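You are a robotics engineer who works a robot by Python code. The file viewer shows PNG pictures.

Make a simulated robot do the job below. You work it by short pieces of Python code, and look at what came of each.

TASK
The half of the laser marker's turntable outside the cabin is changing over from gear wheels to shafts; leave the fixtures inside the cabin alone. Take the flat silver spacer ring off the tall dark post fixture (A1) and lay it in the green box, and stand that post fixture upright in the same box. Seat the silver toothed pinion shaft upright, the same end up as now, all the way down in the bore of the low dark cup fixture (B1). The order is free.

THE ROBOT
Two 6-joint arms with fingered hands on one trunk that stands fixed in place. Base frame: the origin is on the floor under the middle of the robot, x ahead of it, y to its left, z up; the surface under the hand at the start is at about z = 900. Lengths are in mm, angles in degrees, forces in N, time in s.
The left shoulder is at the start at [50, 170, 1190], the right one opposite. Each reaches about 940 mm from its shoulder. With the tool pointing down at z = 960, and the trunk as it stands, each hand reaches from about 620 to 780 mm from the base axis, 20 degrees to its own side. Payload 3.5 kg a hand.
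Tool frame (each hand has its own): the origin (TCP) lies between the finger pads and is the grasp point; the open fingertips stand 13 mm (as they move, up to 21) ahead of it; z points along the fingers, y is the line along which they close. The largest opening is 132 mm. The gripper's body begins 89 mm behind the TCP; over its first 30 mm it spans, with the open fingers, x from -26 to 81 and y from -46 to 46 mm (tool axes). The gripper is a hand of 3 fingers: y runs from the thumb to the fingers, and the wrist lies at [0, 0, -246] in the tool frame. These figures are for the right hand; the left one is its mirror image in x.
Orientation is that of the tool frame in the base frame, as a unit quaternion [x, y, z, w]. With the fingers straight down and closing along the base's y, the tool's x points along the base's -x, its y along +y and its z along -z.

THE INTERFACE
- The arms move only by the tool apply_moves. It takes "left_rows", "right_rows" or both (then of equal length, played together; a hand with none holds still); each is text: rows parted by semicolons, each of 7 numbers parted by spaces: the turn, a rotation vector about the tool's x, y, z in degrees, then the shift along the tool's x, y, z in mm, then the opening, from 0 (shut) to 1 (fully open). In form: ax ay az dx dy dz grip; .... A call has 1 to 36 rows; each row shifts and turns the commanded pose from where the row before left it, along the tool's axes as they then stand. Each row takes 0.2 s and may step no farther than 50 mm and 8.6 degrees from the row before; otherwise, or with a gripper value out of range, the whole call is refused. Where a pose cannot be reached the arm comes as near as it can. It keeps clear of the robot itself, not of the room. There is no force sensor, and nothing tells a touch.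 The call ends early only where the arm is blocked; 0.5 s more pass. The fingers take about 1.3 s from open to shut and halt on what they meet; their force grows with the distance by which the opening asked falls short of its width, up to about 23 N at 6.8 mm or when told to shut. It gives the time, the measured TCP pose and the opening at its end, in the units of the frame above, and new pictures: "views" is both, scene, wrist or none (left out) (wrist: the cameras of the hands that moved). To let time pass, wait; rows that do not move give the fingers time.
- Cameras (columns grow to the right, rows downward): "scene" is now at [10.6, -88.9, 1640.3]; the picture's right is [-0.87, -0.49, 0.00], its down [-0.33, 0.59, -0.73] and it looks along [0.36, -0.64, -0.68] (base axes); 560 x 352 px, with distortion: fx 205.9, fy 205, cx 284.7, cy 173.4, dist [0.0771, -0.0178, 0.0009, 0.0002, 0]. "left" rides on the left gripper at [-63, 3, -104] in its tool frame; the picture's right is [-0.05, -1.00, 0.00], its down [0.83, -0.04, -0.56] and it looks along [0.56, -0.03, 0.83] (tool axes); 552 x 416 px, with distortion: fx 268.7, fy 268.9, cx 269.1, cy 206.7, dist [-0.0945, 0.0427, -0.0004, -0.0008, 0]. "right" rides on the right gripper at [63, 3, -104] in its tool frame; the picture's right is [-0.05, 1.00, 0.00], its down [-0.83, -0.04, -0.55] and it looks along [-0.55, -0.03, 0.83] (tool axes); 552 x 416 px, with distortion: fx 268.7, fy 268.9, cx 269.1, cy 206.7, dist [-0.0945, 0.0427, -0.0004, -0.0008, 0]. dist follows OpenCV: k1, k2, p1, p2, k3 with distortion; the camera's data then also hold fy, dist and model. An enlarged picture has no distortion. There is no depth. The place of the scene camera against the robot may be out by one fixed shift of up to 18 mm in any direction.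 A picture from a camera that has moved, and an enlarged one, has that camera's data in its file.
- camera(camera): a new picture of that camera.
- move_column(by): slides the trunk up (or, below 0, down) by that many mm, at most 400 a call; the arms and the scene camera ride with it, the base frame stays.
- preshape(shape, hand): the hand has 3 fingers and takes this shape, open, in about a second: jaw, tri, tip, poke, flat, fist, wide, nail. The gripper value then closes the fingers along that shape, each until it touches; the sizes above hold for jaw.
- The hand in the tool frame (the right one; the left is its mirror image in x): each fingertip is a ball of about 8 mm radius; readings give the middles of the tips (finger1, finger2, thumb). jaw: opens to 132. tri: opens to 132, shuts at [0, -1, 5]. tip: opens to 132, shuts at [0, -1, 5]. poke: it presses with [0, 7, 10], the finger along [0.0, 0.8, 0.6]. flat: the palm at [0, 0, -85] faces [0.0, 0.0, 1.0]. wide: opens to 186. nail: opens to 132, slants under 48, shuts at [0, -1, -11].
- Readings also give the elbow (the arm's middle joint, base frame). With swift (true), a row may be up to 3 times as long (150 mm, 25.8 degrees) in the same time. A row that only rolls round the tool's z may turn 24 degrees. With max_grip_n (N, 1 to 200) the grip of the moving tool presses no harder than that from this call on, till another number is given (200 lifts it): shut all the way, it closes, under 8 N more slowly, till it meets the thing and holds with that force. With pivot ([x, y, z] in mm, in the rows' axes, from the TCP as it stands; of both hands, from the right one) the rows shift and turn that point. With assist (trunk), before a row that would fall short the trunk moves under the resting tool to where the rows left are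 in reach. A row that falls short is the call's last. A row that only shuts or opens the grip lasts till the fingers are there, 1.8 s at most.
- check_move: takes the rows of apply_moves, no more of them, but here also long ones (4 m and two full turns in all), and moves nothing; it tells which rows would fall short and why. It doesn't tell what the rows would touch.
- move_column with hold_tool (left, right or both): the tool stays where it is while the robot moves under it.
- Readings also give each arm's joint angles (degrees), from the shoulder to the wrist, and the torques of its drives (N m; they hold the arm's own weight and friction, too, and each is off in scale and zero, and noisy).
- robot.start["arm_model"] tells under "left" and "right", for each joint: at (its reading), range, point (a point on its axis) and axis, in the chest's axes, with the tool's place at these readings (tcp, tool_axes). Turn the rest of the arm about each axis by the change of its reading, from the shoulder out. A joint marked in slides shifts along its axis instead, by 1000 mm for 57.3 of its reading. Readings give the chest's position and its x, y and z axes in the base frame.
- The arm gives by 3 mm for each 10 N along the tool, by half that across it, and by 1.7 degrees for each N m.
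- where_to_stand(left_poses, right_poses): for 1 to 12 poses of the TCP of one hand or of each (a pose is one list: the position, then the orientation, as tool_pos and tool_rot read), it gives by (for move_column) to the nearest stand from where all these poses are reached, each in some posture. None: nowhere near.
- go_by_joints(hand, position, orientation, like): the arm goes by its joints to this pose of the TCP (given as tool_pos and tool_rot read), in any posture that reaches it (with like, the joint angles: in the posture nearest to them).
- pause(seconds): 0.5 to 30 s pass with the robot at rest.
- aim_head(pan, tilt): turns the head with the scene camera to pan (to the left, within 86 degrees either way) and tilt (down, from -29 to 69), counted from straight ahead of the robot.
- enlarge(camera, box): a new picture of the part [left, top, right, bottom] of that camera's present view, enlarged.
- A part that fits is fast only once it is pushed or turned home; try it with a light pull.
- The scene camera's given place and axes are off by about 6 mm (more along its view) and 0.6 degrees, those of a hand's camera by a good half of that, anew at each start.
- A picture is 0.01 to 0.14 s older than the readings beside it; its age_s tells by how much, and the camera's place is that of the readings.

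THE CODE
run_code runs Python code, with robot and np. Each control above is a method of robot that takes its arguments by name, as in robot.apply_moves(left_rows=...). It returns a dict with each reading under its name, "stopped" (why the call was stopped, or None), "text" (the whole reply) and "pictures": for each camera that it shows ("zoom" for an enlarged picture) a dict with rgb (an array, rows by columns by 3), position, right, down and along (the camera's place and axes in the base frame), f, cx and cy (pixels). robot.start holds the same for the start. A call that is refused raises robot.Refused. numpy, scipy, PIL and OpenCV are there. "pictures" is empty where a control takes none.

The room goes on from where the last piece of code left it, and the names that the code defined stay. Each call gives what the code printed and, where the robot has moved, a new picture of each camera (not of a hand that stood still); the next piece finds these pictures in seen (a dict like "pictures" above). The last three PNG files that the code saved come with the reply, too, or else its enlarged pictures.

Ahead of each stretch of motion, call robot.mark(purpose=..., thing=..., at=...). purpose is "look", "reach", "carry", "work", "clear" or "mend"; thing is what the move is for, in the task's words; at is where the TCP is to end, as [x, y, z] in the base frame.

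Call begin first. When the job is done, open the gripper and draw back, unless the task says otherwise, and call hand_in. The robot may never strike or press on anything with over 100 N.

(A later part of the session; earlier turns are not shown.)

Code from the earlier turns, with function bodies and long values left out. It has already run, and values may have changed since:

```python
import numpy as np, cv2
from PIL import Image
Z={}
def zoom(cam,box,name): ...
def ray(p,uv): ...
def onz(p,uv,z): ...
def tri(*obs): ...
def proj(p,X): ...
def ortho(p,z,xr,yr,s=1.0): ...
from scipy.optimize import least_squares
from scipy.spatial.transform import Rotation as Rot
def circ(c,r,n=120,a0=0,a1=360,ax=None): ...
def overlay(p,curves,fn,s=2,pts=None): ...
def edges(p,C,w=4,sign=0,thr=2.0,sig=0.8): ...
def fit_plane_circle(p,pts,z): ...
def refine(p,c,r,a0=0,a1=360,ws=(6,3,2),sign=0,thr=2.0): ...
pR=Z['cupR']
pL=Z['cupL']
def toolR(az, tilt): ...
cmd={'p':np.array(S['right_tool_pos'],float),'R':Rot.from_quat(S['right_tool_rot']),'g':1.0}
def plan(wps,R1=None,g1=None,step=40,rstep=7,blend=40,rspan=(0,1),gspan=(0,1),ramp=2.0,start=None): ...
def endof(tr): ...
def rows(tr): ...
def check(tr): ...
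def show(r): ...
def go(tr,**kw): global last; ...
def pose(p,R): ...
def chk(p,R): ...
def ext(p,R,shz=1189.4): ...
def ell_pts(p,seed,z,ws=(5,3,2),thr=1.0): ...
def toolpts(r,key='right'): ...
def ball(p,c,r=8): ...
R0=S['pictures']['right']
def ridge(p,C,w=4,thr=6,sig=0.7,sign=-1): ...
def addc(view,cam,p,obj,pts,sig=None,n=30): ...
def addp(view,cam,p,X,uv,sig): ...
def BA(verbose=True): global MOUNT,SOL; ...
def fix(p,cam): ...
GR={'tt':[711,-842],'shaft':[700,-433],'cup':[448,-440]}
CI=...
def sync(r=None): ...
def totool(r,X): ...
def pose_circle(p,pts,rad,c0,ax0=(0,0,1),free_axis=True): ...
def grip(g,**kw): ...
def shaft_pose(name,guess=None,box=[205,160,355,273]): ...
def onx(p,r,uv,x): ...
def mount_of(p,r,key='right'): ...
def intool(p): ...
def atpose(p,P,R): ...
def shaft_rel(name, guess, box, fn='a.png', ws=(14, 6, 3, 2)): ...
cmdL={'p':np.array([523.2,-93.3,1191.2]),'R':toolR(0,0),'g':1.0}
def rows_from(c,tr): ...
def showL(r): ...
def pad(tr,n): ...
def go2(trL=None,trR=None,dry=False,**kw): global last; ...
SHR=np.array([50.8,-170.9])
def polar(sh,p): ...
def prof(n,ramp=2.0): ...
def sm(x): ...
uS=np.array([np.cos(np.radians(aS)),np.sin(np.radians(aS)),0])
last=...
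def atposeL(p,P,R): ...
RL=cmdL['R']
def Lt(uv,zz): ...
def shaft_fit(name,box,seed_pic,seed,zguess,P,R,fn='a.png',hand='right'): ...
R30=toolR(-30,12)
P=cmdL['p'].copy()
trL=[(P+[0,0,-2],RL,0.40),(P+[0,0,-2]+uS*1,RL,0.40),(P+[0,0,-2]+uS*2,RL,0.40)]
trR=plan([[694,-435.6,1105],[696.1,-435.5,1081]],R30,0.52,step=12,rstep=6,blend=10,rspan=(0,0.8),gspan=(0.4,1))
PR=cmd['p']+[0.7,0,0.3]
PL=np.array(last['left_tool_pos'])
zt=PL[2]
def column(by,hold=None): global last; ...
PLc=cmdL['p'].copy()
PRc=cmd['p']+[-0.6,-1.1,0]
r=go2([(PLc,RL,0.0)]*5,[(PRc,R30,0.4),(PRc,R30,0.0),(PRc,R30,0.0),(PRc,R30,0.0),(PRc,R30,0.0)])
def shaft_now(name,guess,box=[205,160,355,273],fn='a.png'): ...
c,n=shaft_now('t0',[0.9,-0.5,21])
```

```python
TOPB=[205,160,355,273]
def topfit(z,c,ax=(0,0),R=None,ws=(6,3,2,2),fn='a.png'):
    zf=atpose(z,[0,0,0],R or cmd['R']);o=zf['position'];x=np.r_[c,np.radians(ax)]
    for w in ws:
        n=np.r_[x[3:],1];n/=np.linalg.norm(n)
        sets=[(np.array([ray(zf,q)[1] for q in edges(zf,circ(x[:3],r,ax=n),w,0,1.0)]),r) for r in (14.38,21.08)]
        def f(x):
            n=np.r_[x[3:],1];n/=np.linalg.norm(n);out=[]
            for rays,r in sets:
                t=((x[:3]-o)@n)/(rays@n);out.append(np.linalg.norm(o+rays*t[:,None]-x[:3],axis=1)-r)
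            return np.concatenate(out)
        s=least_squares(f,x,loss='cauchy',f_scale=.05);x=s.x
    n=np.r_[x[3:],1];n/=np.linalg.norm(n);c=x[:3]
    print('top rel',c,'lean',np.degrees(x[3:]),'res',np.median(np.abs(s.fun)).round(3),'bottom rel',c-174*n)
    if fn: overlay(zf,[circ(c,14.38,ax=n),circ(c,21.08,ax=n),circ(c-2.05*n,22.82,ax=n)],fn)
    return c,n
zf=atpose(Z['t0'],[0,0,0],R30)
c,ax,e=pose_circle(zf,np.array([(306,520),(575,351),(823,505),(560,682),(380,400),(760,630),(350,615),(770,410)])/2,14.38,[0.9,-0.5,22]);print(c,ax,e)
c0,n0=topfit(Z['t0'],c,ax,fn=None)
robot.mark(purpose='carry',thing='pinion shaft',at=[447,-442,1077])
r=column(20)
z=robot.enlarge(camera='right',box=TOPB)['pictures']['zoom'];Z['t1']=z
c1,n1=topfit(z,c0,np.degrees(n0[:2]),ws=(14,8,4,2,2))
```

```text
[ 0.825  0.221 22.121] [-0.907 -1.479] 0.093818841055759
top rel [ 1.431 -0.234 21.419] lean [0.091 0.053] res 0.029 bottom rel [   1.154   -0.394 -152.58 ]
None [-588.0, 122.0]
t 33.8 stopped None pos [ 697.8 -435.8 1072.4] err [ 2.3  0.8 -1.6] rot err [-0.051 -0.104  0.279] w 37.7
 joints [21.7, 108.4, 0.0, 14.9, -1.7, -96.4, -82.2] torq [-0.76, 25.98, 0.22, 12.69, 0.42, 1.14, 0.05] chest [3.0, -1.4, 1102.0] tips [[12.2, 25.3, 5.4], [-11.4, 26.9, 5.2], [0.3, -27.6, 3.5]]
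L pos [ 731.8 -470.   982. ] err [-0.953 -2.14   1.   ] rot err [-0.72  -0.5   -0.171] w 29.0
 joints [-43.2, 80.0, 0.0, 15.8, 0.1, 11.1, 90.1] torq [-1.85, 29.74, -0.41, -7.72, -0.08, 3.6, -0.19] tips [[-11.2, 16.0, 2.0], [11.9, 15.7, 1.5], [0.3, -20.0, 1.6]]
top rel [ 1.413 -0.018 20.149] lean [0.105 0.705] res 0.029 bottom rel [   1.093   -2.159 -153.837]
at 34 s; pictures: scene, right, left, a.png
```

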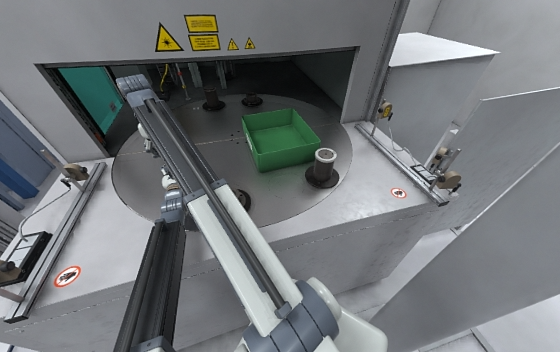

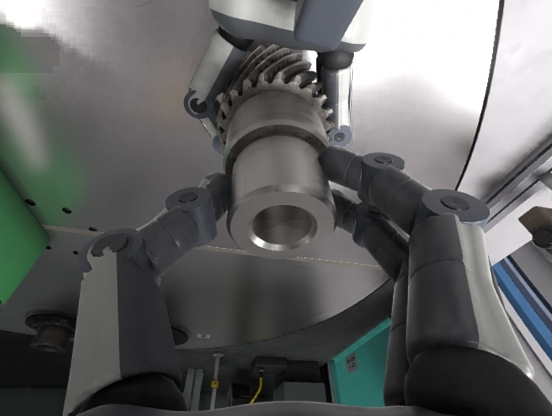

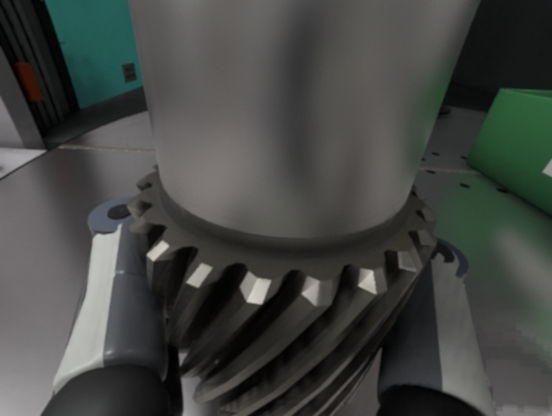

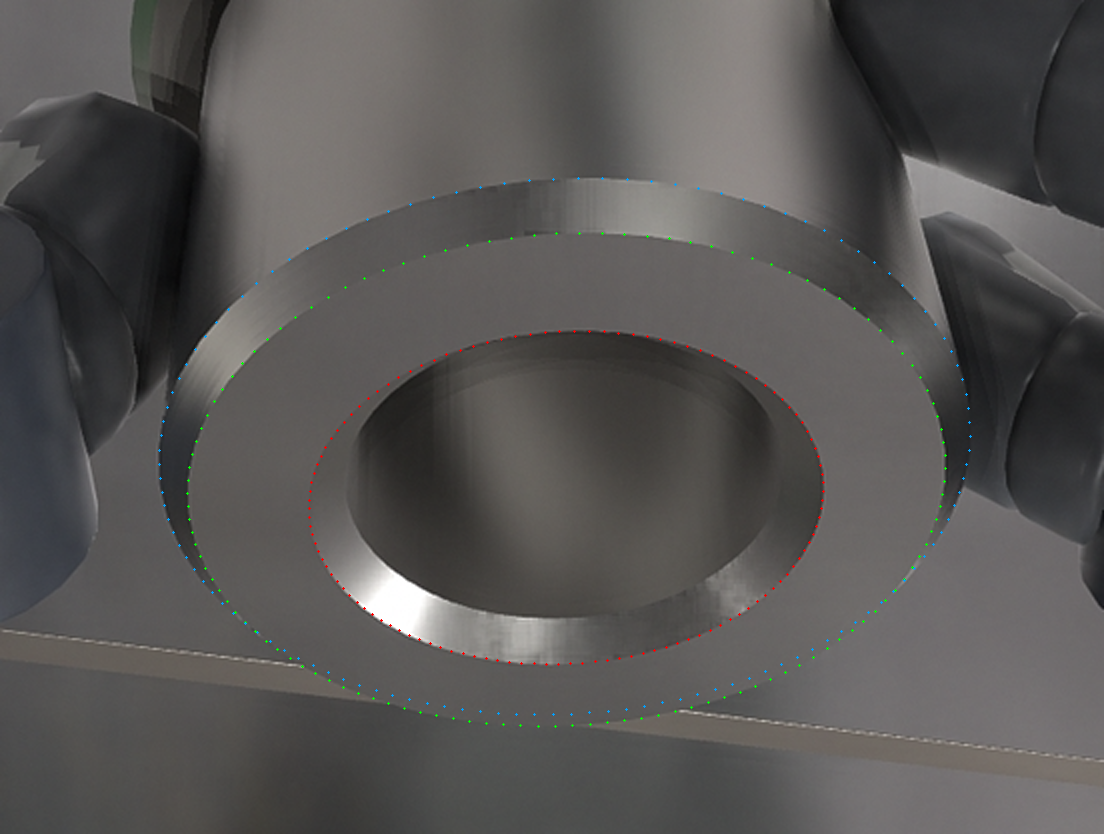

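```python
D=np.array([-249.7,-3.3,0])
def both(D,n,ramp=3,dL=(0,0,0)):
    u=prof(n,ramp)
    return [(cmdL['p']+(np.array(D)+np.array(dL))*a,cmdL['R'],cmdL['g']) for a in u],[(cmd['p']+np.array(D)*a,cmd['R'],cmd['g']) for a in u]
tl,tr=both(D,14,4,dL=(0,1.0,0))
r=go2(tl,tr,dry=True)
if 'every row' in r['text']:
    r=column(58)
    z=robot.enlarge(camera='right',box=TOPB)['pictures']['zoom'];c2,n2=topfit(z,c1,np.degrees(n1[:2]),ws=(14,8,4,2,2),fn=None)
    if abs(c2[2]-c1[2])<4:
        tl,tr=both(D,14,4,dL=(0,1.0,0))
        r=go2(tl,tr)
        z=robot.enlarge(camera='right',box=TOPB)['pictures']['zoom'];c3,n3=topfit(z,c2,np.degrees(n2[:2]),ws=(14,8,4,2,2))
```

```text
14 rows: every row is in reach
left fingertips at the last pose, as now bent (base frame): [[494.0, -459.0, 994.0], [493.0, -460.0, 970.0], [469.0, -485.0, 982.0]]
right fingertips at the last pose, as now bent (base frame): [[451.0, -412.0, 1066.0], [472.0, -423.0, 1071.0], [434.0, -464.0, 1069.0]]
None [-646.0, 64.0]
t 35.2 stopped None pos [ 697.2 -436.9 1129.8] err [ 1.7 -0.3 -2.2] rot err [ 0.059 -0.133  0.291] w 37.7
 joints [21.7, 108.3, 0.0, 14.9, -1.7, -96.2, -82.3] torq [-0.48, 26.3, 0.3, 13.22, 0.09, 1.19, 0.08] chest [4.1, -2.6, 1160.7] tips [[12.2, 25.3, 5.4], [-11.4, 26.9, 5.2], [0.0, -26.6, 3.9]]
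L pos [ 731.5 -468.7 1038.3] err [-1.253 -0.84  -0.7  ] rot err [-0.614 -0.455 -0.066] w 29.4
 joints [-43.2, 79.9, 0.0, 15.7, 0.4, 11.1, 89.7] torq [-0.9, 30.51, -0.33, -8.73, 0.0, 3.86, -0.14] tips [[-11.2, 16.0, 2.0], [11.9, 15.7, 1.5], [0.3, -20.0, 1.6]]
top rel [ 1.446 -0.065 19.825] lean [0.196 0.462] res 0.027 bottom rel [   0.852   -1.467 -154.169]
t 38.5 stopped None
t 38.5 stopped None pos [ 448.4 -439.6 1131.6] err [ 2.6  0.3 -0.4] rot err [-0.04  -0.107  0.169] w 37.6
 joints [34.6, 116.6, 0.0, 3.2, 1.1, -104.4, -94.4] torq [-0.33, 17.06, 0.37, 17.67, 0.0, 1.09, 0.08] chest [1.5, -2.4, 1160.1] tips [[12.2, 25.3, 5.4], [-11.4, 26.9, 5.2], [0.0, -26.6, 3.9]]
L pos [ 482.  -470.3 1039.3] err [-1.053 -0.14   0.3  ] rot err [-0.043 -0.331 -0.276] w 29.4
 joints [-61.9, 77.2, 0.0, 7.2, 56.1, 22.8, 35.8] torq [-0.31, 26.19, -0.52, -10.3, -1.42, 2.56, 0.0] tips [[-11.2, 16.0, 2.0], [11.7, 16.3, 2.5], [0.3, -20.0, 1.6]]
top rel [ 1.488 -0.232 19.414] lean [ 0.457 -0.143] res 0.029 bottom rel [   0.101    0.203 -154.58 ]
at 39 s; pictures: scene, right, left, a.png
```

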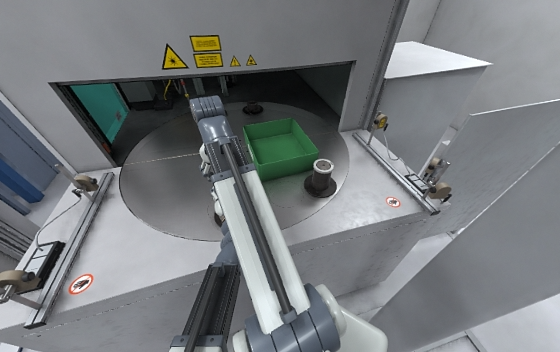

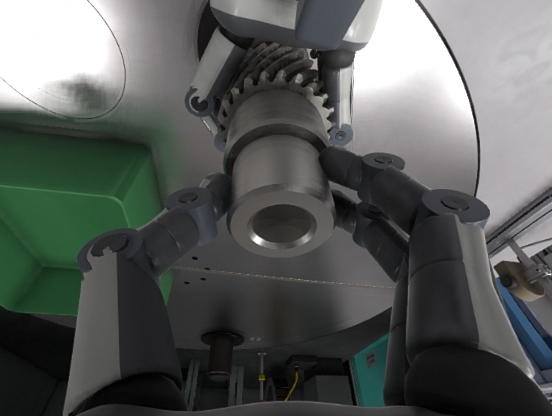

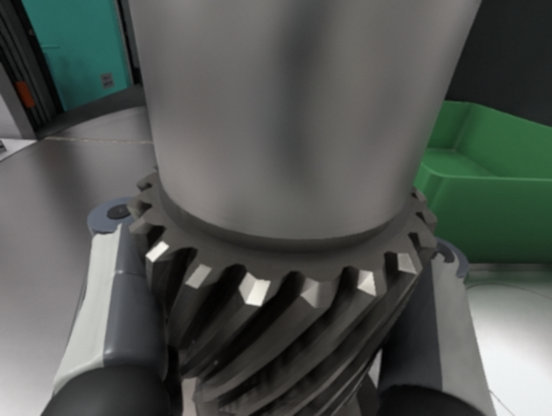

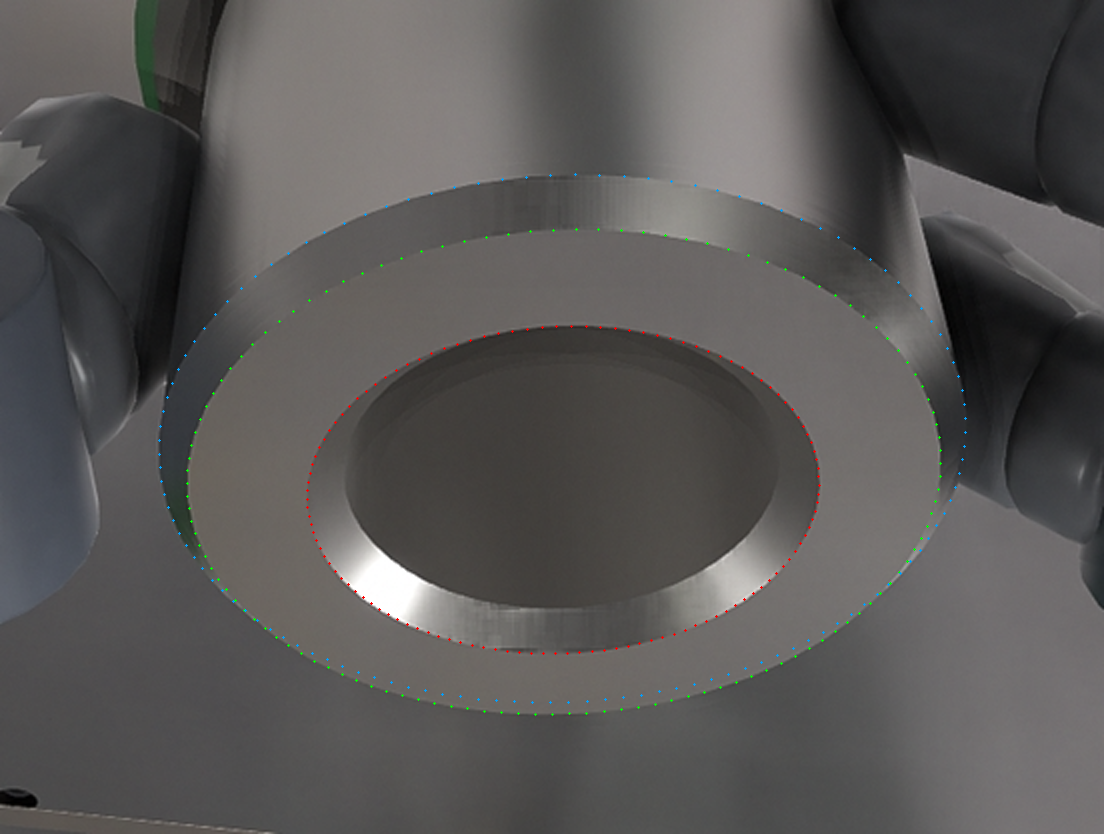

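```python
R4=seen['right'];rd4=last;L4=seen['left']
P4=np.array([447.8,-439.7,1131.3])
za=zoom('right',[170,0,400,150],'c0');zb=zoom('right',[0,0,170,130],'c1');zc=zoom('left',[140,300,420,416],'c2')
cupc=np.array(GR['cup'])
cupm=[circ([*cupc,CI[k][1]],CI[k][2],240) for k in ('c_in','c_fl','c_base')]+[circ([*cupc,964.2],35.8),circ([*cupc,962],37.3)]
overlay(atpose(za,P4,R30),cupm,'a.png')
overlay(atposeL(zc,last['left_tool_pos'],Rot.from_quat(last['left_tool_rot'])),cupm,'c.png')
R0f=fix(R0,'right')
sd=[onz(R0f,q,900.4) for q in [(55,3),(90,45),(135,61),(180,43),(193,5)]]
e0,_=fit_plane_circle(R0f,[(55,3),(90,45),(135,61),(180,43),(193,5)],900.4);print(e0)
overlay(atpose(zb,P4,R30),[circ([e0[0],e0[1],900.4],e0[2])],'b.png')
```

```text
c0 (417, 552, 3) {'position': array([ 377.5, -397.1, 1219.3]), 'right': array([0.541, 0.841, 0.014]), 'down': array([ 0.582, -0.386,  0.715]), 'along': array([ 0.607, -0.378, -0.699]), 'f': 613.1, 'cx': 236.7, 'cy': 521.3, 'age_s': 0.022}
c1 (417, 552, 3) {'position': array([ 377.5, -397.1, 1219.3]), 'right': array([0.541, 0.841, 0.014]), 'down': array([ 0.582, -0.386,  0.715]), 'along': array([ 0.607, -0.378, -0.699]), 'f': 804.4, 'cx': 850.5, 'cy': 650.7, 'age_s': 0.022}
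c2 (417, 552, 3) {'position': array([ 408.9, -396.2, 1102. ]), 'right': array([-0.684, -0.728,  0.05 ]), 'down': array([-0.431,  0.348, -0.833]), 'along': array([ 0.589, -0.591, -0.552]), 'f': 502.1, 'cx': 253.6, 'cy': -9.8, 'age_s': 0.037}
[ 316.225 -643.237   78.661]
at 39 s; pictures: a.png, c.png, b.png
```

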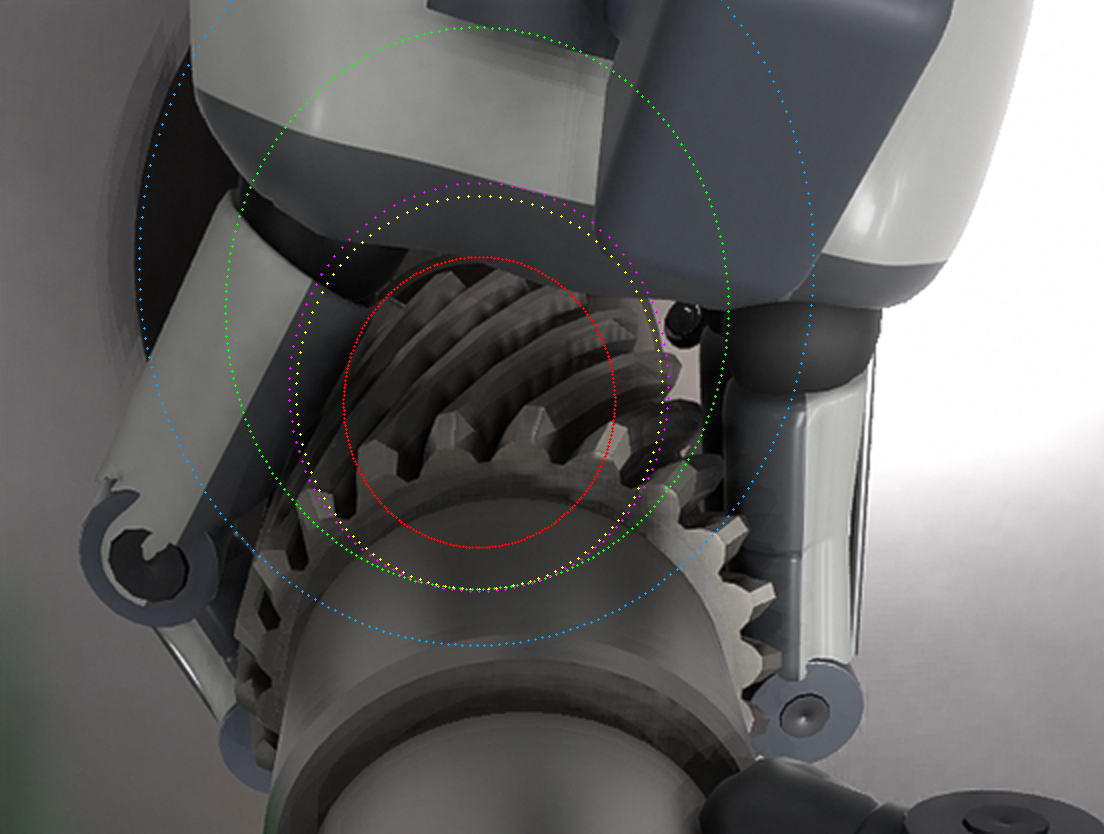

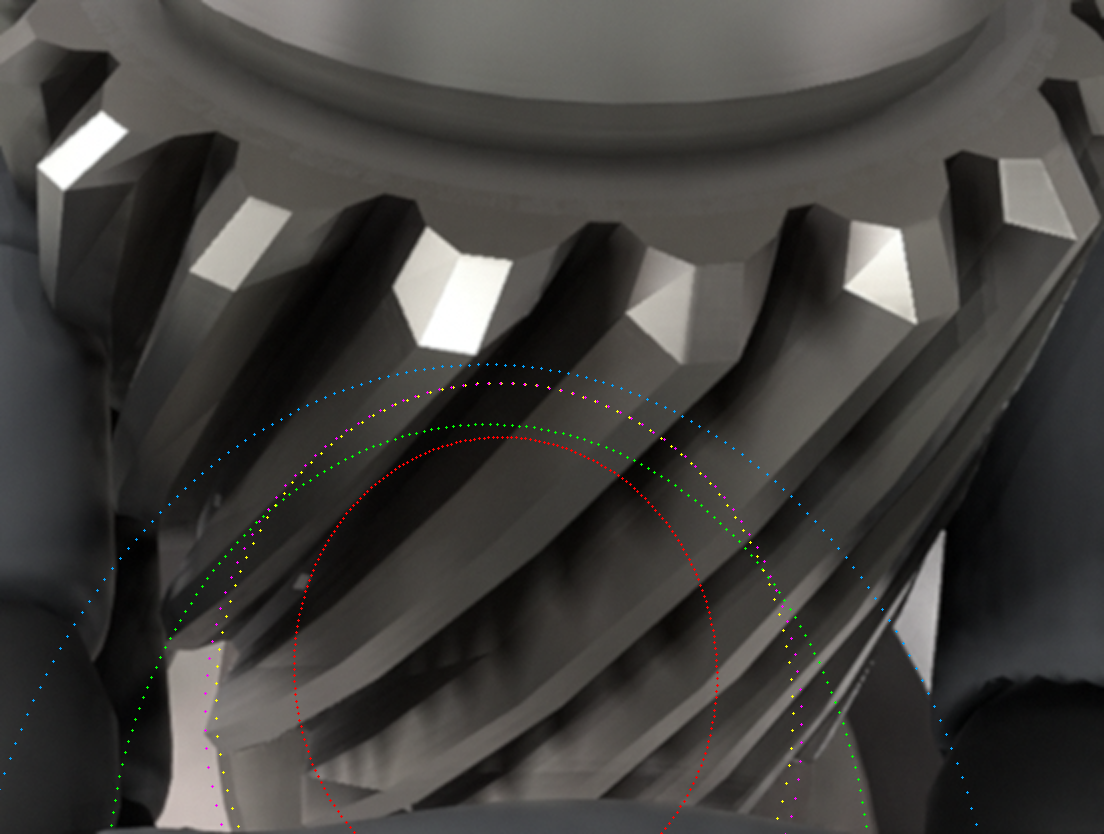

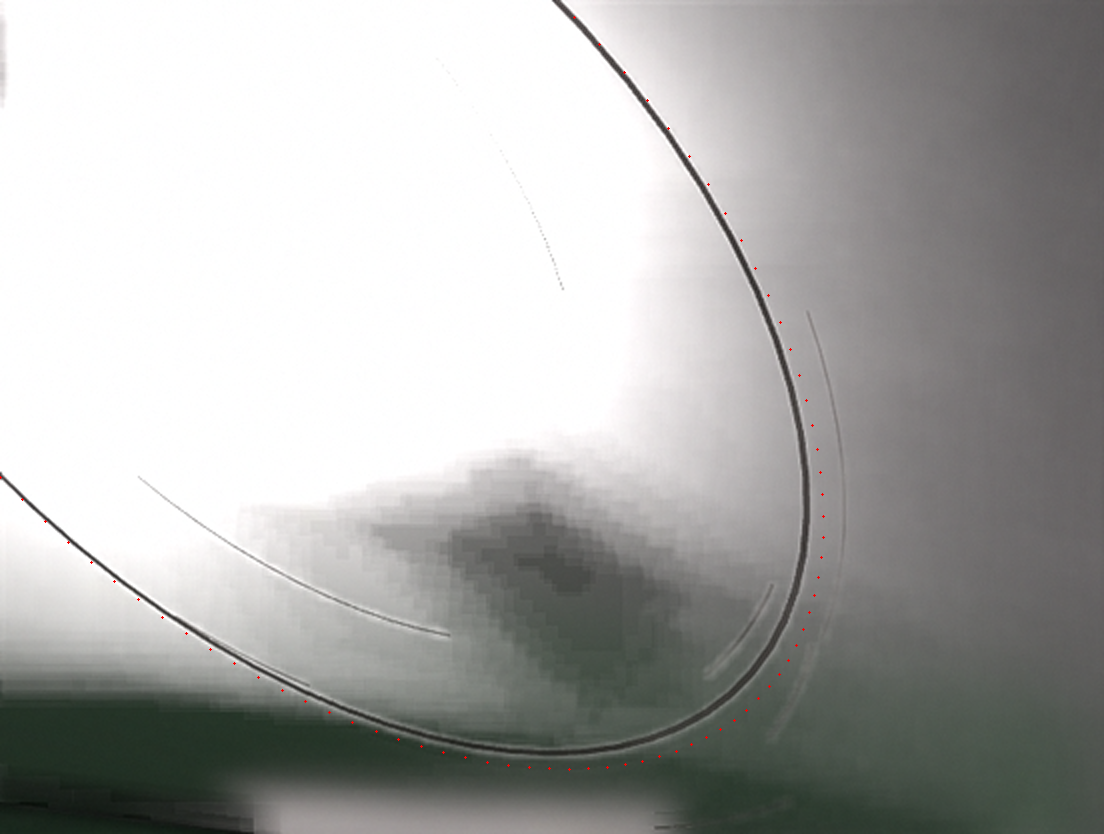

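```python
zs=zoom('right',[292,45,352,90],'c3')
zf=atpose(zs,P4,R30);pRf=fix(pR,'right')
# screw hole outline in the start picture
zfl=CI['c_fl'][1]
s0=refine(pRf,onz(pRf,(297.3,123),zfl),5.2,ws=(4,3,2));print('screw start',s0[:3],'rel cup',s0[0][:2]-cupc)
cin=refine(pRf,[*cupc,964.2],26.58,ws=(3,2));print('bore in start pic',cin[:3])
zaf=atpose(za,P4,R30)
g=onz(zaf,(342.5,161),zfl);print(g)
s1=refine(zf,g,s0[1],ws=(8,5,3),thr=4);print('screw now',s1[:3])
overlay(zf,[circ(s1[0],s1[1],40),circ(s0[0],s0[1],40)],'a.png')
# base edge
C=circ([*cupc,915],74.4,360);uv=proj(zaf,C);k=(uv[:,0]<100)&(uv[:,1]>35)&(uv[:,1]<165)
idx=np.where(k)[0];pts=edges(zaf,C[idx],6,0,1.0);X=np.array([onz(zaf,q,915) for q in pts])[:,:2]-cupc
print('base edge radial',np.median(np.linalg.norm(X,axis=1))-74.4,'dir',(X/np.linalg.norm(X,axis=1)[:,None]).mean(0))
print('bottom',P4+c3-174*n3)
```

```text
c3 (417, 552, 3) {'position': array([ 377.5, -397.1, 1219.3]), 'right': array([0.541, 0.841, 0.014]), 'down': array([ 0.582, -0.386,  0.715]), 'along': array([ 0.607, -0.378, -0.699]), 'f': 2290.6, 'cx': -190.7, 'cy': 1428.3, 'age_s': 0.022}
screw start (array([ 403.675, -427.482,  923.808]), np.float64(4.985822309282683), np.float64(0.014246208213118283)) rel cup [-44.193  14.663]
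bore in start pic (array([ 448.039, -442.009,  964.2  ]), np.float64(26.60327802036346), np.float64(0.00224787861090725))
[ 468.424 -401.523  923.808]
screw now (array([ 468.895, -401.788,  923.808]), np.float64(4.690296903328929), np.float64(0.10741378159063064))
base edge radial 1.146626021421838 dir [-0.787 -0.587]
bottom [ 447.901 -439.497  976.72 ]
at 39 s; pictures: a.png
```

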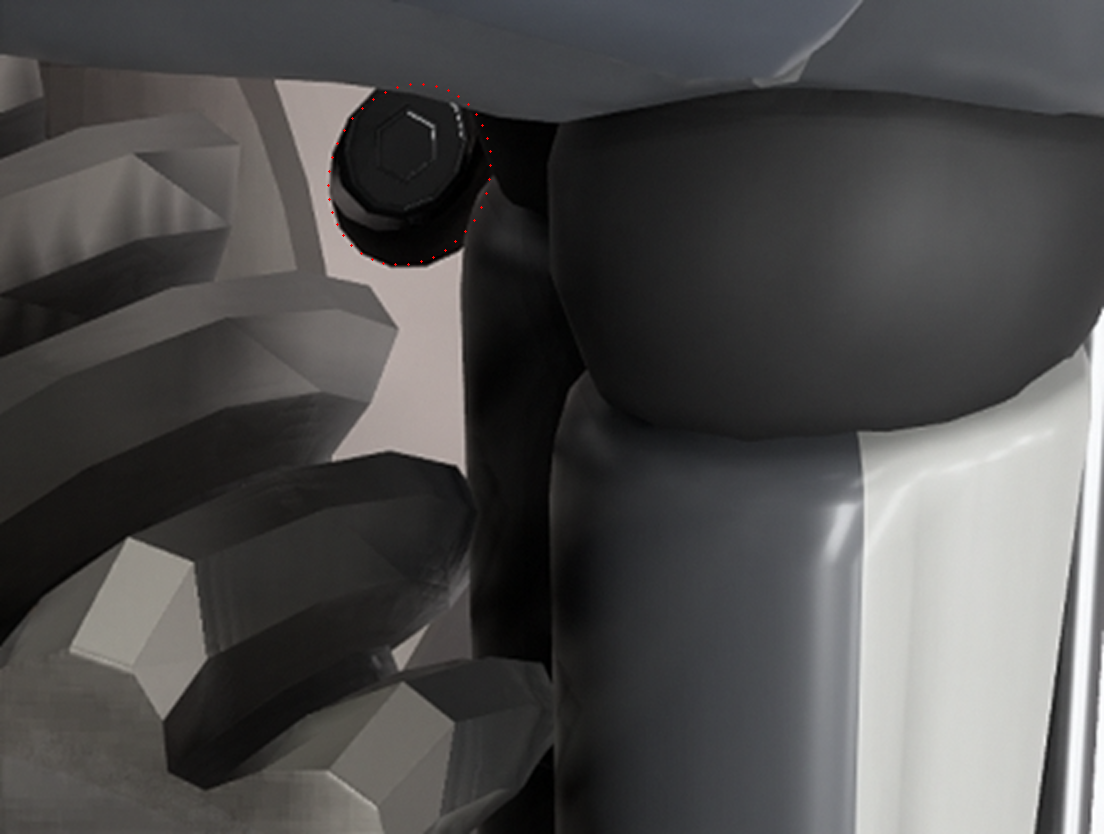

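```python
pLf=fix(pL,'left');cR=cin[0][:2]
flR=refine(pRf,[*cupc,zfl],54.6,ws=(3,2));print(flR[:3])
def pol(v): return np.round([v[0],v[1],np.hypot(*v[:2]),np.degrees(np.arctan2(v[1],v[0]))],2)
for q in [(297.3,123),(154,212),(230,345)]: print('R',pol(onz(pRf,q,zfl)[:2]-flR[0][:2]))
for q in [(257,184.5),(404.5,137),(243,322.5)]: print('L',pol(onz(pLf,q,zfl)[:2]-cupc))
print('now',pol(s1[0][:2]-cupc))
# cup's outer top edge, seen beside the screw
for q in [(238,80),(265,140),(285,210),(298,270)]: print('top face edge',pol(onz(zf,np.array(q)/2,964.2)[:2]-cupc))
ot=refine(pRf,[*cupc,964.2],35.8,ws=(3,2));print(ot[:3])
```

```text
(array([ 448.098, -442.077,  923.808]), np.float64(54.67151567849044), np.float64(0.0139408946572388))
R [-44.47  14.76  46.85 161.64]
R [ -14.38  -44.22   46.5  -108.02]
R [ 45.71 -11.22  47.07 -13.8 ]
L [22.61 42.02 47.72 61.72]
L [ 45.91  -9.92  46.97 -12.2 ]
L [-43.82  15.41  46.45 160.63]
now [21.03 40.36 45.51 62.48]
top face edge [-0.15 35.61 35.61 90.24]
top face edge [ 2.95 35.5  35.62 85.25]
top face edge [ 6.31 34.89 35.46 79.74]
top face edge [ 9.13 34.18 35.38 75.04]
(array([ 448.032, -442.016,  964.2  ]), np.float64(35.833399938979085), np.float64(0.007570348977942842))
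at 39 s; pictures: none, as the robot has not moved
```

```python
tl,tr=both([-1.8,-3.2,-9],4,1.5,dL=(0.5,0,0))
r=go2(tl,tr)
z=robot.enlarge(camera='right',box=TOPB)['pictures']['zoom'];c4,n4=topfit(z,c3,np.degrees(n3[:2]),ws=(14,8,4,2,2),fn=None)
def cup_rel(zT):
    zs=robot.enlarge(camera='right',box=[290,42,354,90])['pictures']['zoom'];za=robot.enlarge(camera='right',box=[170,0,400,150])['pictures']['zoom']
    P=np.array([0,0,zT]);zf=atpose(zs,P,R30);zaf=atpose(za,P,R30)
    g=np.array([0.3,0.3])
    s=refine(zf,[g[0]+22.2,g[1]+41.1,zfl],4.9,ws=(14,8,4,3),thr=5);cc=s[0][:2]-[22.2,41.1];print('cup by screw',cc,s[1])
    C=circ([*cc,915],74.4,360);uv=proj(zaf,C);k=(uv[:,0]<100)&(uv[:,1]>45)&(uv[:,1]<155)
    pts=edges(zaf,C[k],6,0,1.0);X=np.array([onz(zaf,q,915) for q in pts])[:,:2]-cc
    print('base edge radial',np.median(np.linalg.norm(X,axis=1))-74.4)
    overlay(zf,[circ(s[0],s[1],40),circ([*cc,964.2],35.83,240)],'a.png')
    overlay(zaf,[circ([*cc,915],74.4,240),circ([*cc,964.2],35.83),circ(P+c4-136*n4,36,ax=n4),circ(P+c4-74*n4,28.3,ax=n4),circ(P+c4-39*n4,28.3,ax=n4)],'b.png')
    return cc
cc=cup_rel(cmd['p'][2]-0.7)
```

```text
t 39.8 stopped None
t 39.8 stopped None pos [ 445.9 -441.8 1123.9] err [1.9 1.3 0.9] rot err [-0.069 -0.217  0.172] w 37.6
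 joints [35.1, 115.6, 0.0, 3.0, 1.2, -103.5, -94.9] torq [0.32, 15.58, 0.39, 15.68, 0.05, 0.96, 0.03] chest [1.5, -2.4, 1160.2] tips [[12.2, 25.3, 5.4], [-11.4, 26.9, 5.2], [0.0, -26.6, 3.9]]
L pos [ 481.  -474.2 1032.4] err [-0.753 -0.84   2.4  ] rot err [-0.148 -0.377 -0.171] w 29.4
 joints [-62.2, 76.4, 0.0, 7.5, 54.5, 23.6, 37.6] torq [0.31, 26.96, -0.41, -10.77, -1.44, 2.94, -0.02] tips [[-11.2, 16.0, 2.0], [11.7, 16.3, 2.5], [0.3, -20.0, 1.6]]
top rel [ 1.365 -0.159 19.456] lean [0.075 0.052] res 0.027 bottom rel [   1.137   -0.316 -154.544]
cup by screw [ 0.202 -0.344] 3.9181733983596683
base edge radial -1.2770188033020844
at 40 s; pictures: scene, right, left, a.png, b.png
```

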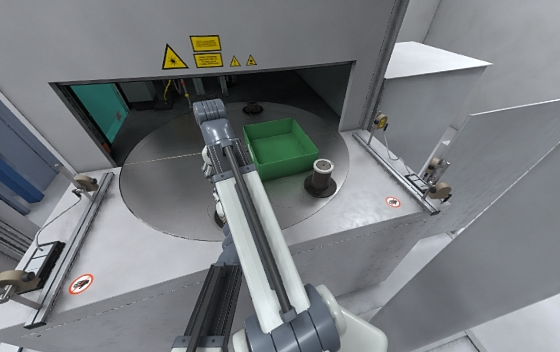

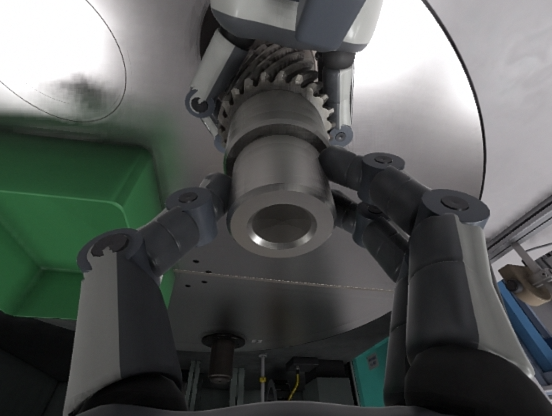

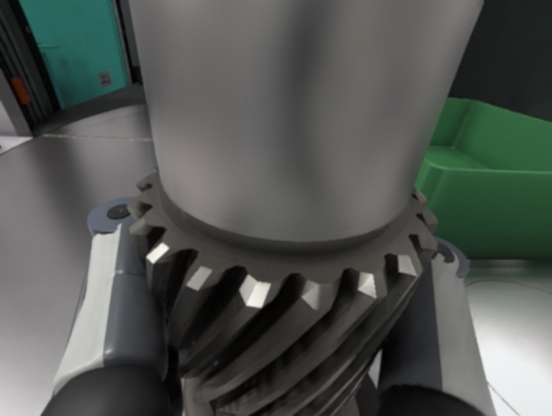

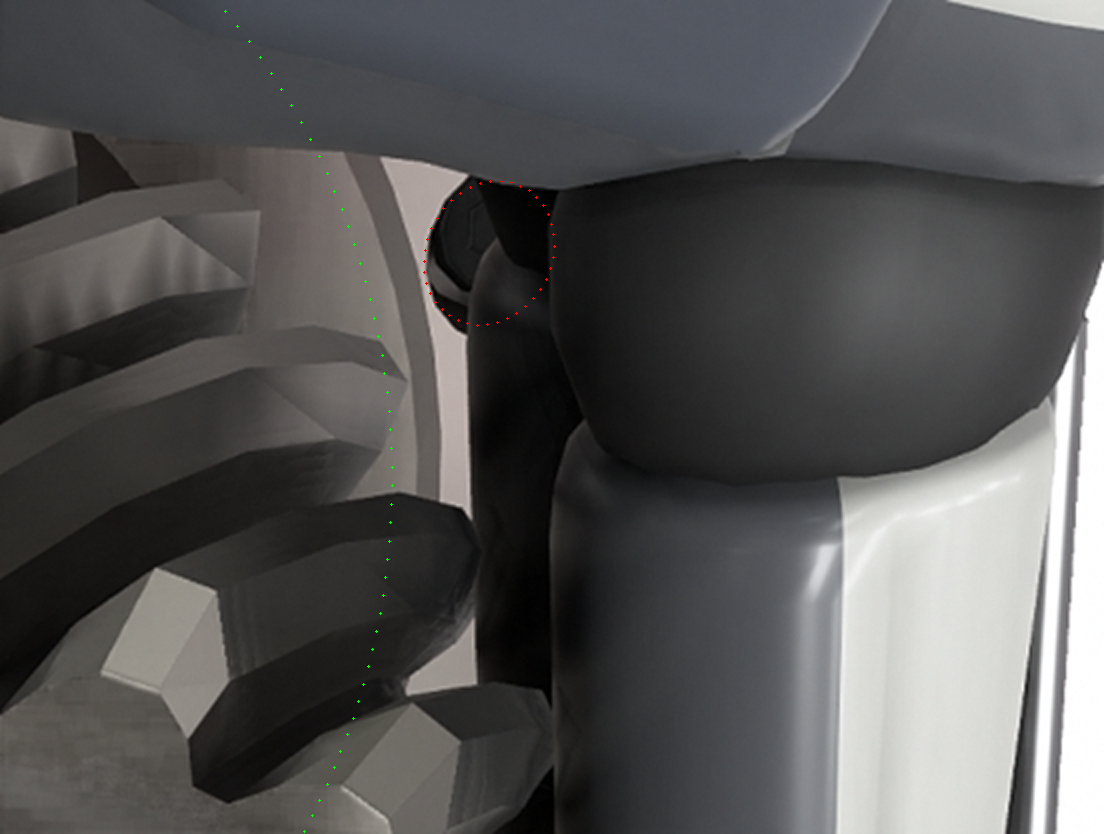

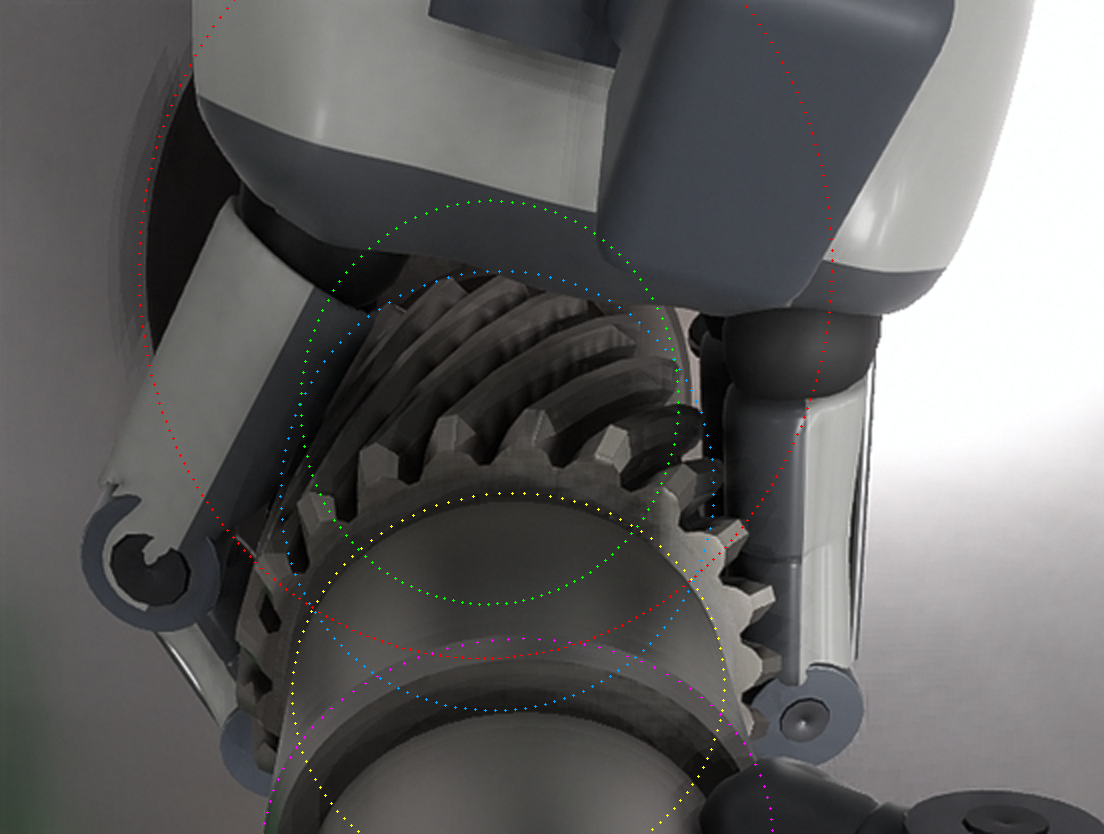

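```python
t1=both([0,0.7,-3],1,1);cl,cr=dict(cmdL),dict(cmd)
hs=[3,6,9,13,17,21]
tl=[(cmdL['p']+[0,0.7,-h],RL,0.0) for h in hs];tr=[(cmd['p']+[0,0.7,-h],R30,0.0) for h in hs]
r=go2(tl,tr)
z=robot.enlarge(camera='right',box=TOPB)['pictures']['zoom'];c5,n5=topfit(z,c4,np.degrees(n4[:2]),ws=(14,8,4,2,2),fn=None)
```

```text
t 41.4 stopped None
t 41.4 stopped None pos [ 445.9 -442.4 1101.9] err [ 1.9  0.  -0.1] rot err [ 0.07  -0.136  0.18 ] w 37.6
 joints [35.0, 113.3, 0.0, 2.5, 1.2, -101.2, -94.8] torq [0.61, 15.52, 0.3, 14.33, -0.17, 0.89, 0.06] chest [1.4, -2.3, 1160.2] tips [[12.2, 25.3, 5.4], [-11.4, 26.9, 5.2], [0.0, -26.6, 3.9]]
L pos [ 481.2 -473.  1011.6] err [-0.553 -0.34   2.6  ] rot err [-0.178 -0.452 -0.352] w 29.5
 joints [-62.2, 74.2, 0.0, 7.8, 50.6, 24.9, 41.8] torq [0.91, 26.13, -0.47, -11.14, -1.07, 3.31, -0.02] tips [[-11.2, 16.0, 2.0], [11.7, 16.3, 2.5], [0.3, -20.0, 1.6]]
top rel [ 1.439 -0.167 19.409] lean [ 0.122 -0.063] res 0.028 bottom rel [   1.069    0.026 -154.59 ]
at 41 s; pictures: scene, right, left, 130_zoom.png
```

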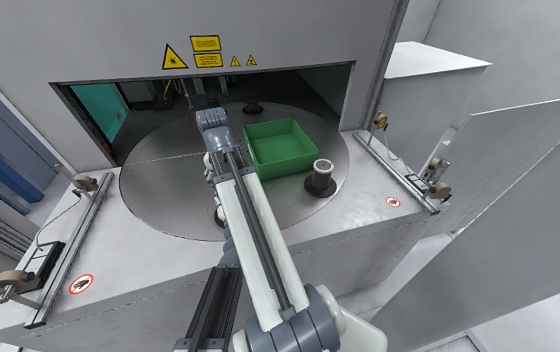

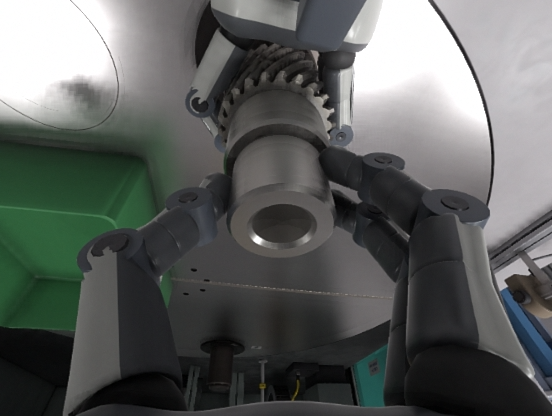

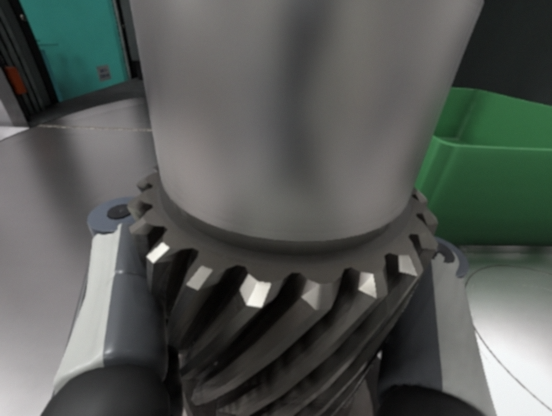

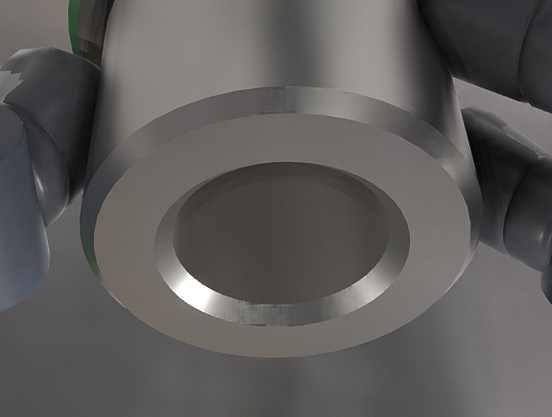

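```python
hs=[4,9,14,18,21,24,26]
tl=[(cmdL['p']+[0,0,-h],RL,0.0) for h in hs];tr=[(cmd['p']+[0,0,-h],R30,0.0) for h in hs]
r=go2(tl,tr)
z=robot.enlarge(camera='right',box=TOPB)['pictures']['zoom'];c6,n6=topfit(z,c5,np.degrees(n5[:2]),ws=(14,8,4,2,2),fn=None)
print('top z',last['right_tool_pos'][2]+c6[2])
```

```text
t 43.2 stopped None
t 43.2 stopped None pos [ 446.2 -442.6 1081.4] err [ 2.2 -0.2  5.4] rot err [ 0.011 -0.356  0.187] w 38.0
 joints [35.1, 110.7, 0.0, 2.1, 1.3, -98.4, -95.0] torq [0.81, 9.75, 0.27, 6.1, -0.44, -0.48, 0.05] chest [0.2, -1.0, 1161.7] tips [[12.2, 25.3, 5.4], [-11.4, 26.9, 5.2], [0.0, -26.6, 3.9]]
L pos [ 480.3 -473.1  989.5] err [-1.453 -0.44   6.5  ] rot err [ 0.299  0.318 -0.171] w 29.6
 joints [-62.2, 72.4, 0.0, 8.2, 49.3, 25.5, 43.7] torq [1.22, 11.44, -0.32, -9.05, 0.17, 0.44, -0.08] tips [[-11.2, 16.0, 2.0], [12.0, 17.3, 3.2], [0.3, -20.0, 1.6]]
top rel [ 1.603 -0.146 20.174] lean [ 0.322 -0.038] res 0.029 bottom rel [   0.626   -0.031 -153.823]
top z 1101.5740538876414
at 43 s; pictures: scene, right, left, 133_zoom.png
```

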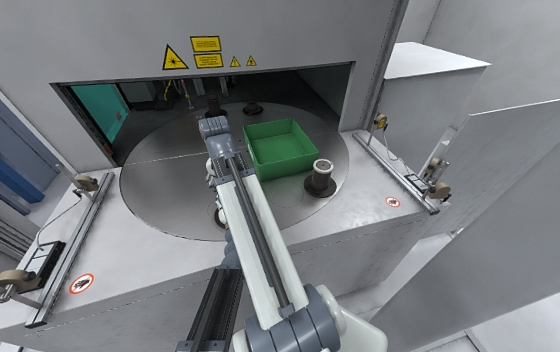

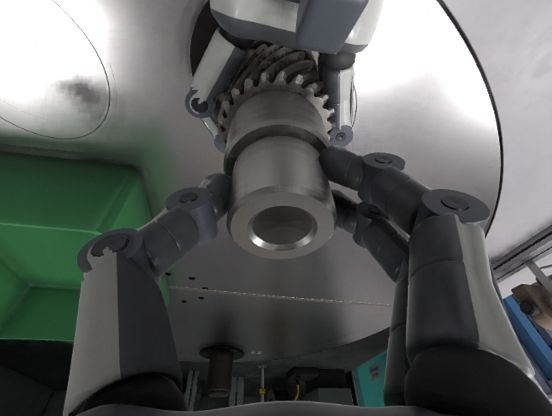

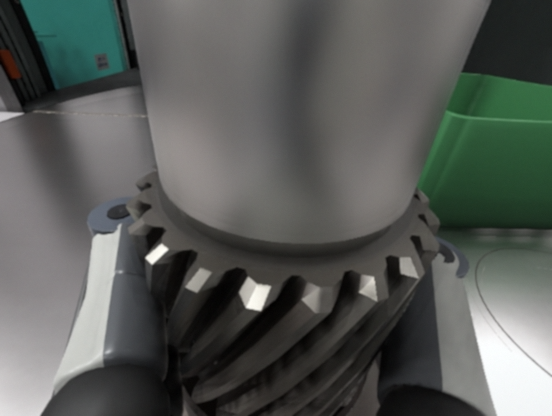

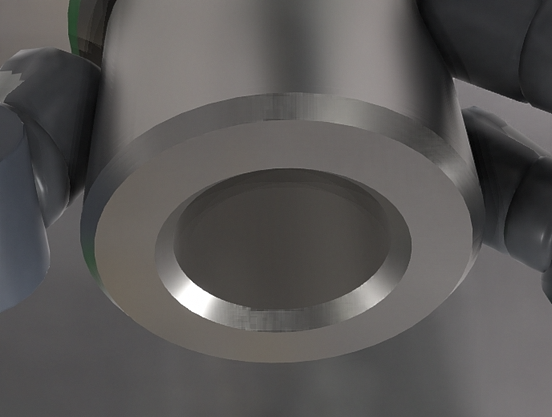

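```python
zp=zoom('scene',[285,150,360,212],'post2');zf=fix(Z['post'],'scene')
b=refine(zf,np.r_[onz(zf,(250,231),915)[:2],915],74.4,ws=(8,5,3));print('base',b[:3])
pc=b[0][:2]
o,d=ray(zf,(267.7,116.8));t=((pc-o[:2])@d[:2])/(d[:2]@d[:2]);top=o+d*t;print('top',top)
ro=refine(zf,top,38,ws=(6,3,2));ri=refine(zf,top,27.5,ws=(4,2));print(ro[:3],ri[:3])
overlay(zf,[circ(*b[:2]),circ(*ro[:2]),circ(*ri[:2]),circ(ro[0]-[0,0,10],ro[1]),circ([*pc,915],35)],'a.png')
bf=fix(Z['box2'],'scene');R0f=fix(R0,'right')
cn={'nearL':(177,246),'farL':(111,84),'farR':(311,50),'nearR':(417,192)}
print('nearL tri',tri((bf,(178,245)),(R0f,(107,138))),'farL tri',tri((bf,(112,85)),(R0f,(35,308))))
for zz in (1000,1005,1010): print(zz,{k:onz(bf,v,zz).round(0) for k,v in cn.items()})
print('bottom',onz(bf,(182,312),900.4),onz(R0f,(150,114),900.4),onz(bf,(305,112),903))
```

```text
post2 (350, 560, 3) {'position': array([  10.2,  -89.2, 1612.3]), 'right': array([-0.872, -0.49 ,  0.   ]), 'down': array([-0.333,  0.592, -0.734]), 'along': array([ 0.36 , -0.64 , -0.679]), 'f': 1159.2, 'cx': 69.3, 'cy': 132.3, 'age_s': 0.045}
base (array([ 198.513, -761.119,  915.   ]), np.float64(74.89467923653493), np.float64(0.2846147390030893))
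top [ 198.359 -761.16  1033.306]
(array([ 198.639, -761.436, 1033.306]), np.float64(42.16151386955748), np.float64(0.08236409970912462)) (array([ 198.641, -761.366, 1033.306]), np.float64(31.444990748816576), np.float64(0.06950790272554208))
nearL tri (array([ 449.539, -647.956, 1013.262]), [0.8, 0.8]) farL tri (array([ 744.946, -914.31 ,  986.4  ]), [0.4, 0.4])
1000 {'nearL': array([ 459., -659., 1000.]), 'farL': array([ 733., -898., 1000.]), 'farR': array([  532., -1123.,  1000.]), 'nearR': array([ 263., -881., 1000.])}
1005 {'nearL': array([ 455., -654., 1005.]), 'farL': array([ 727., -892., 1005.]), 'farR': array([  528., -1115.,  1005.]), 'nearR': array([ 261., -874., 1005.])}
1010 {'nearL': array([ 452., -650., 1010.]), 'farL': array([ 721., -886., 1010.]), 'farR': array([  524., -1107.,  1010.]), 'nearR': array([ 259., -868., 1010.])}
bottom [ 456.8   -652.926  900.4  ] [ 456.172 -650.019  900.4  ] [  529.252 -1103.63    903.   ]
at 43 s; pictures: a.png
```

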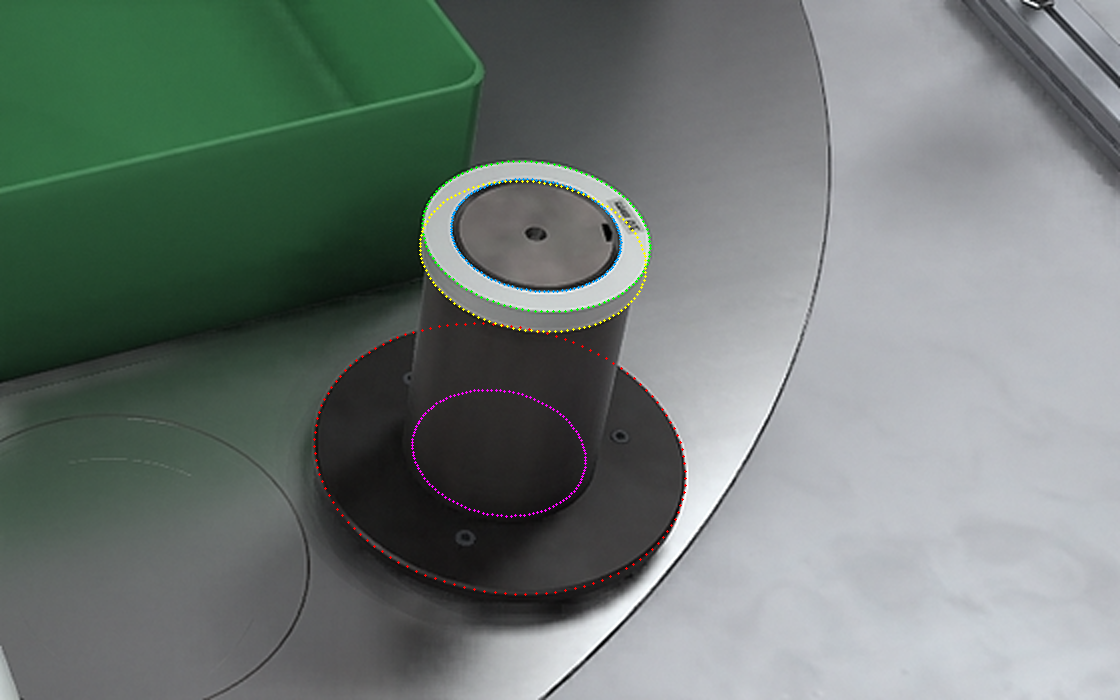

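```python
def toolR2(az,tilt,roll=180): return toolR(az,tilt)*Rot.from_euler('z',roll,degrees=True)
PC=np.array([198.5,-761.3]);rP,aP=polar(SHR,PC);print(rP,aP)
PL0=cmdL['p']+[0,0,5];PR0=cmd['p']+[0,0,5]
# part 1: let go and clear
trL=[(PL0,RL,0.45),(PL0,RL,0.8)]
trL+=plan([PL0-135*uS+[0,0,10]],RL,0.85,step=30,start=endof(trL))
trR=[(PR0,R30,0.5),(PR0+[0,0,3],R30,0.75)]
base=plan([PR0+[0,0,68],[330,-600,1140],[PC[0],PC[1],1088]],R30,0.82,step=1.0,blend=[30,120],ramp=0,start=endof(trR))
Pp=np.array([b[0] for b in base]);N=31
up=prof(N,2.0);ur=np.r_[np.zeros(2),prof(N-2,1.5)]
for a,b in zip(up,ur):
    trR.append((Pp[min(len(Pp)-1,int(round(a*len(Pp)))-1)],toolR2(-30+(aP+30)*b,12-6*b,180*b),0.82))
for t in trR[:8]: print(t[0])
rr=np.array([[float(x) for x in s.split()] for s in rows_from(cmd,trR).split(';')]);print(np.linalg.norm(rr[:,:3],axis=1).max(),np.linalg.norm(rr[:,3:6],axis=1).max())
r=go2(trL,trR,dry=True)
```

```text
608.5946516360458 -75.95462318348582
[ 444.  -442.4 1081. ]
[ 444.  -442.4 1084. ]
[ 444.    -442.4   1088.639]
[ 444.    -442.4   1100.237]
[ 444.    -442.4   1116.474]
[ 442.784 -444.081 1132.483]
[ 437.949 -450.766 1143.361]
[ 428.895 -463.281 1147.646]
8.16199399656726 16.237385288278404
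33 rows: left hand would fall short: row 7, 8 (row 7: the arm would meet the other arm; short by 20.0 mm and 0.0 degrees; the last pose is in reach with the trunk moved by -400.0 mm; with assist the robot looks for a place from which the rows are in reach)
right hand would fall short: row 30, 31, 32, 33 (row 30: the arm would meet the other arm; short by 9.0 mm and 4.0 degrees; another posture of the arm reaches the last pose; with assist the robot looks for a place from which the rows are in reach)
left fingertips at the last pose, as now bent (base frame): [[394.0, -370.0, 1011.0], [395.0, -370.0, 987.0], [369.0, -396.0, 999.0]]
right fingertips at the last pose, as now bent (base frame): [[178.0, -780.0, 1082.0], [171.0, -757.0, 1079.0], [226.0, -755.0, 1082.0]]
at 43 s; pictures: scene
```

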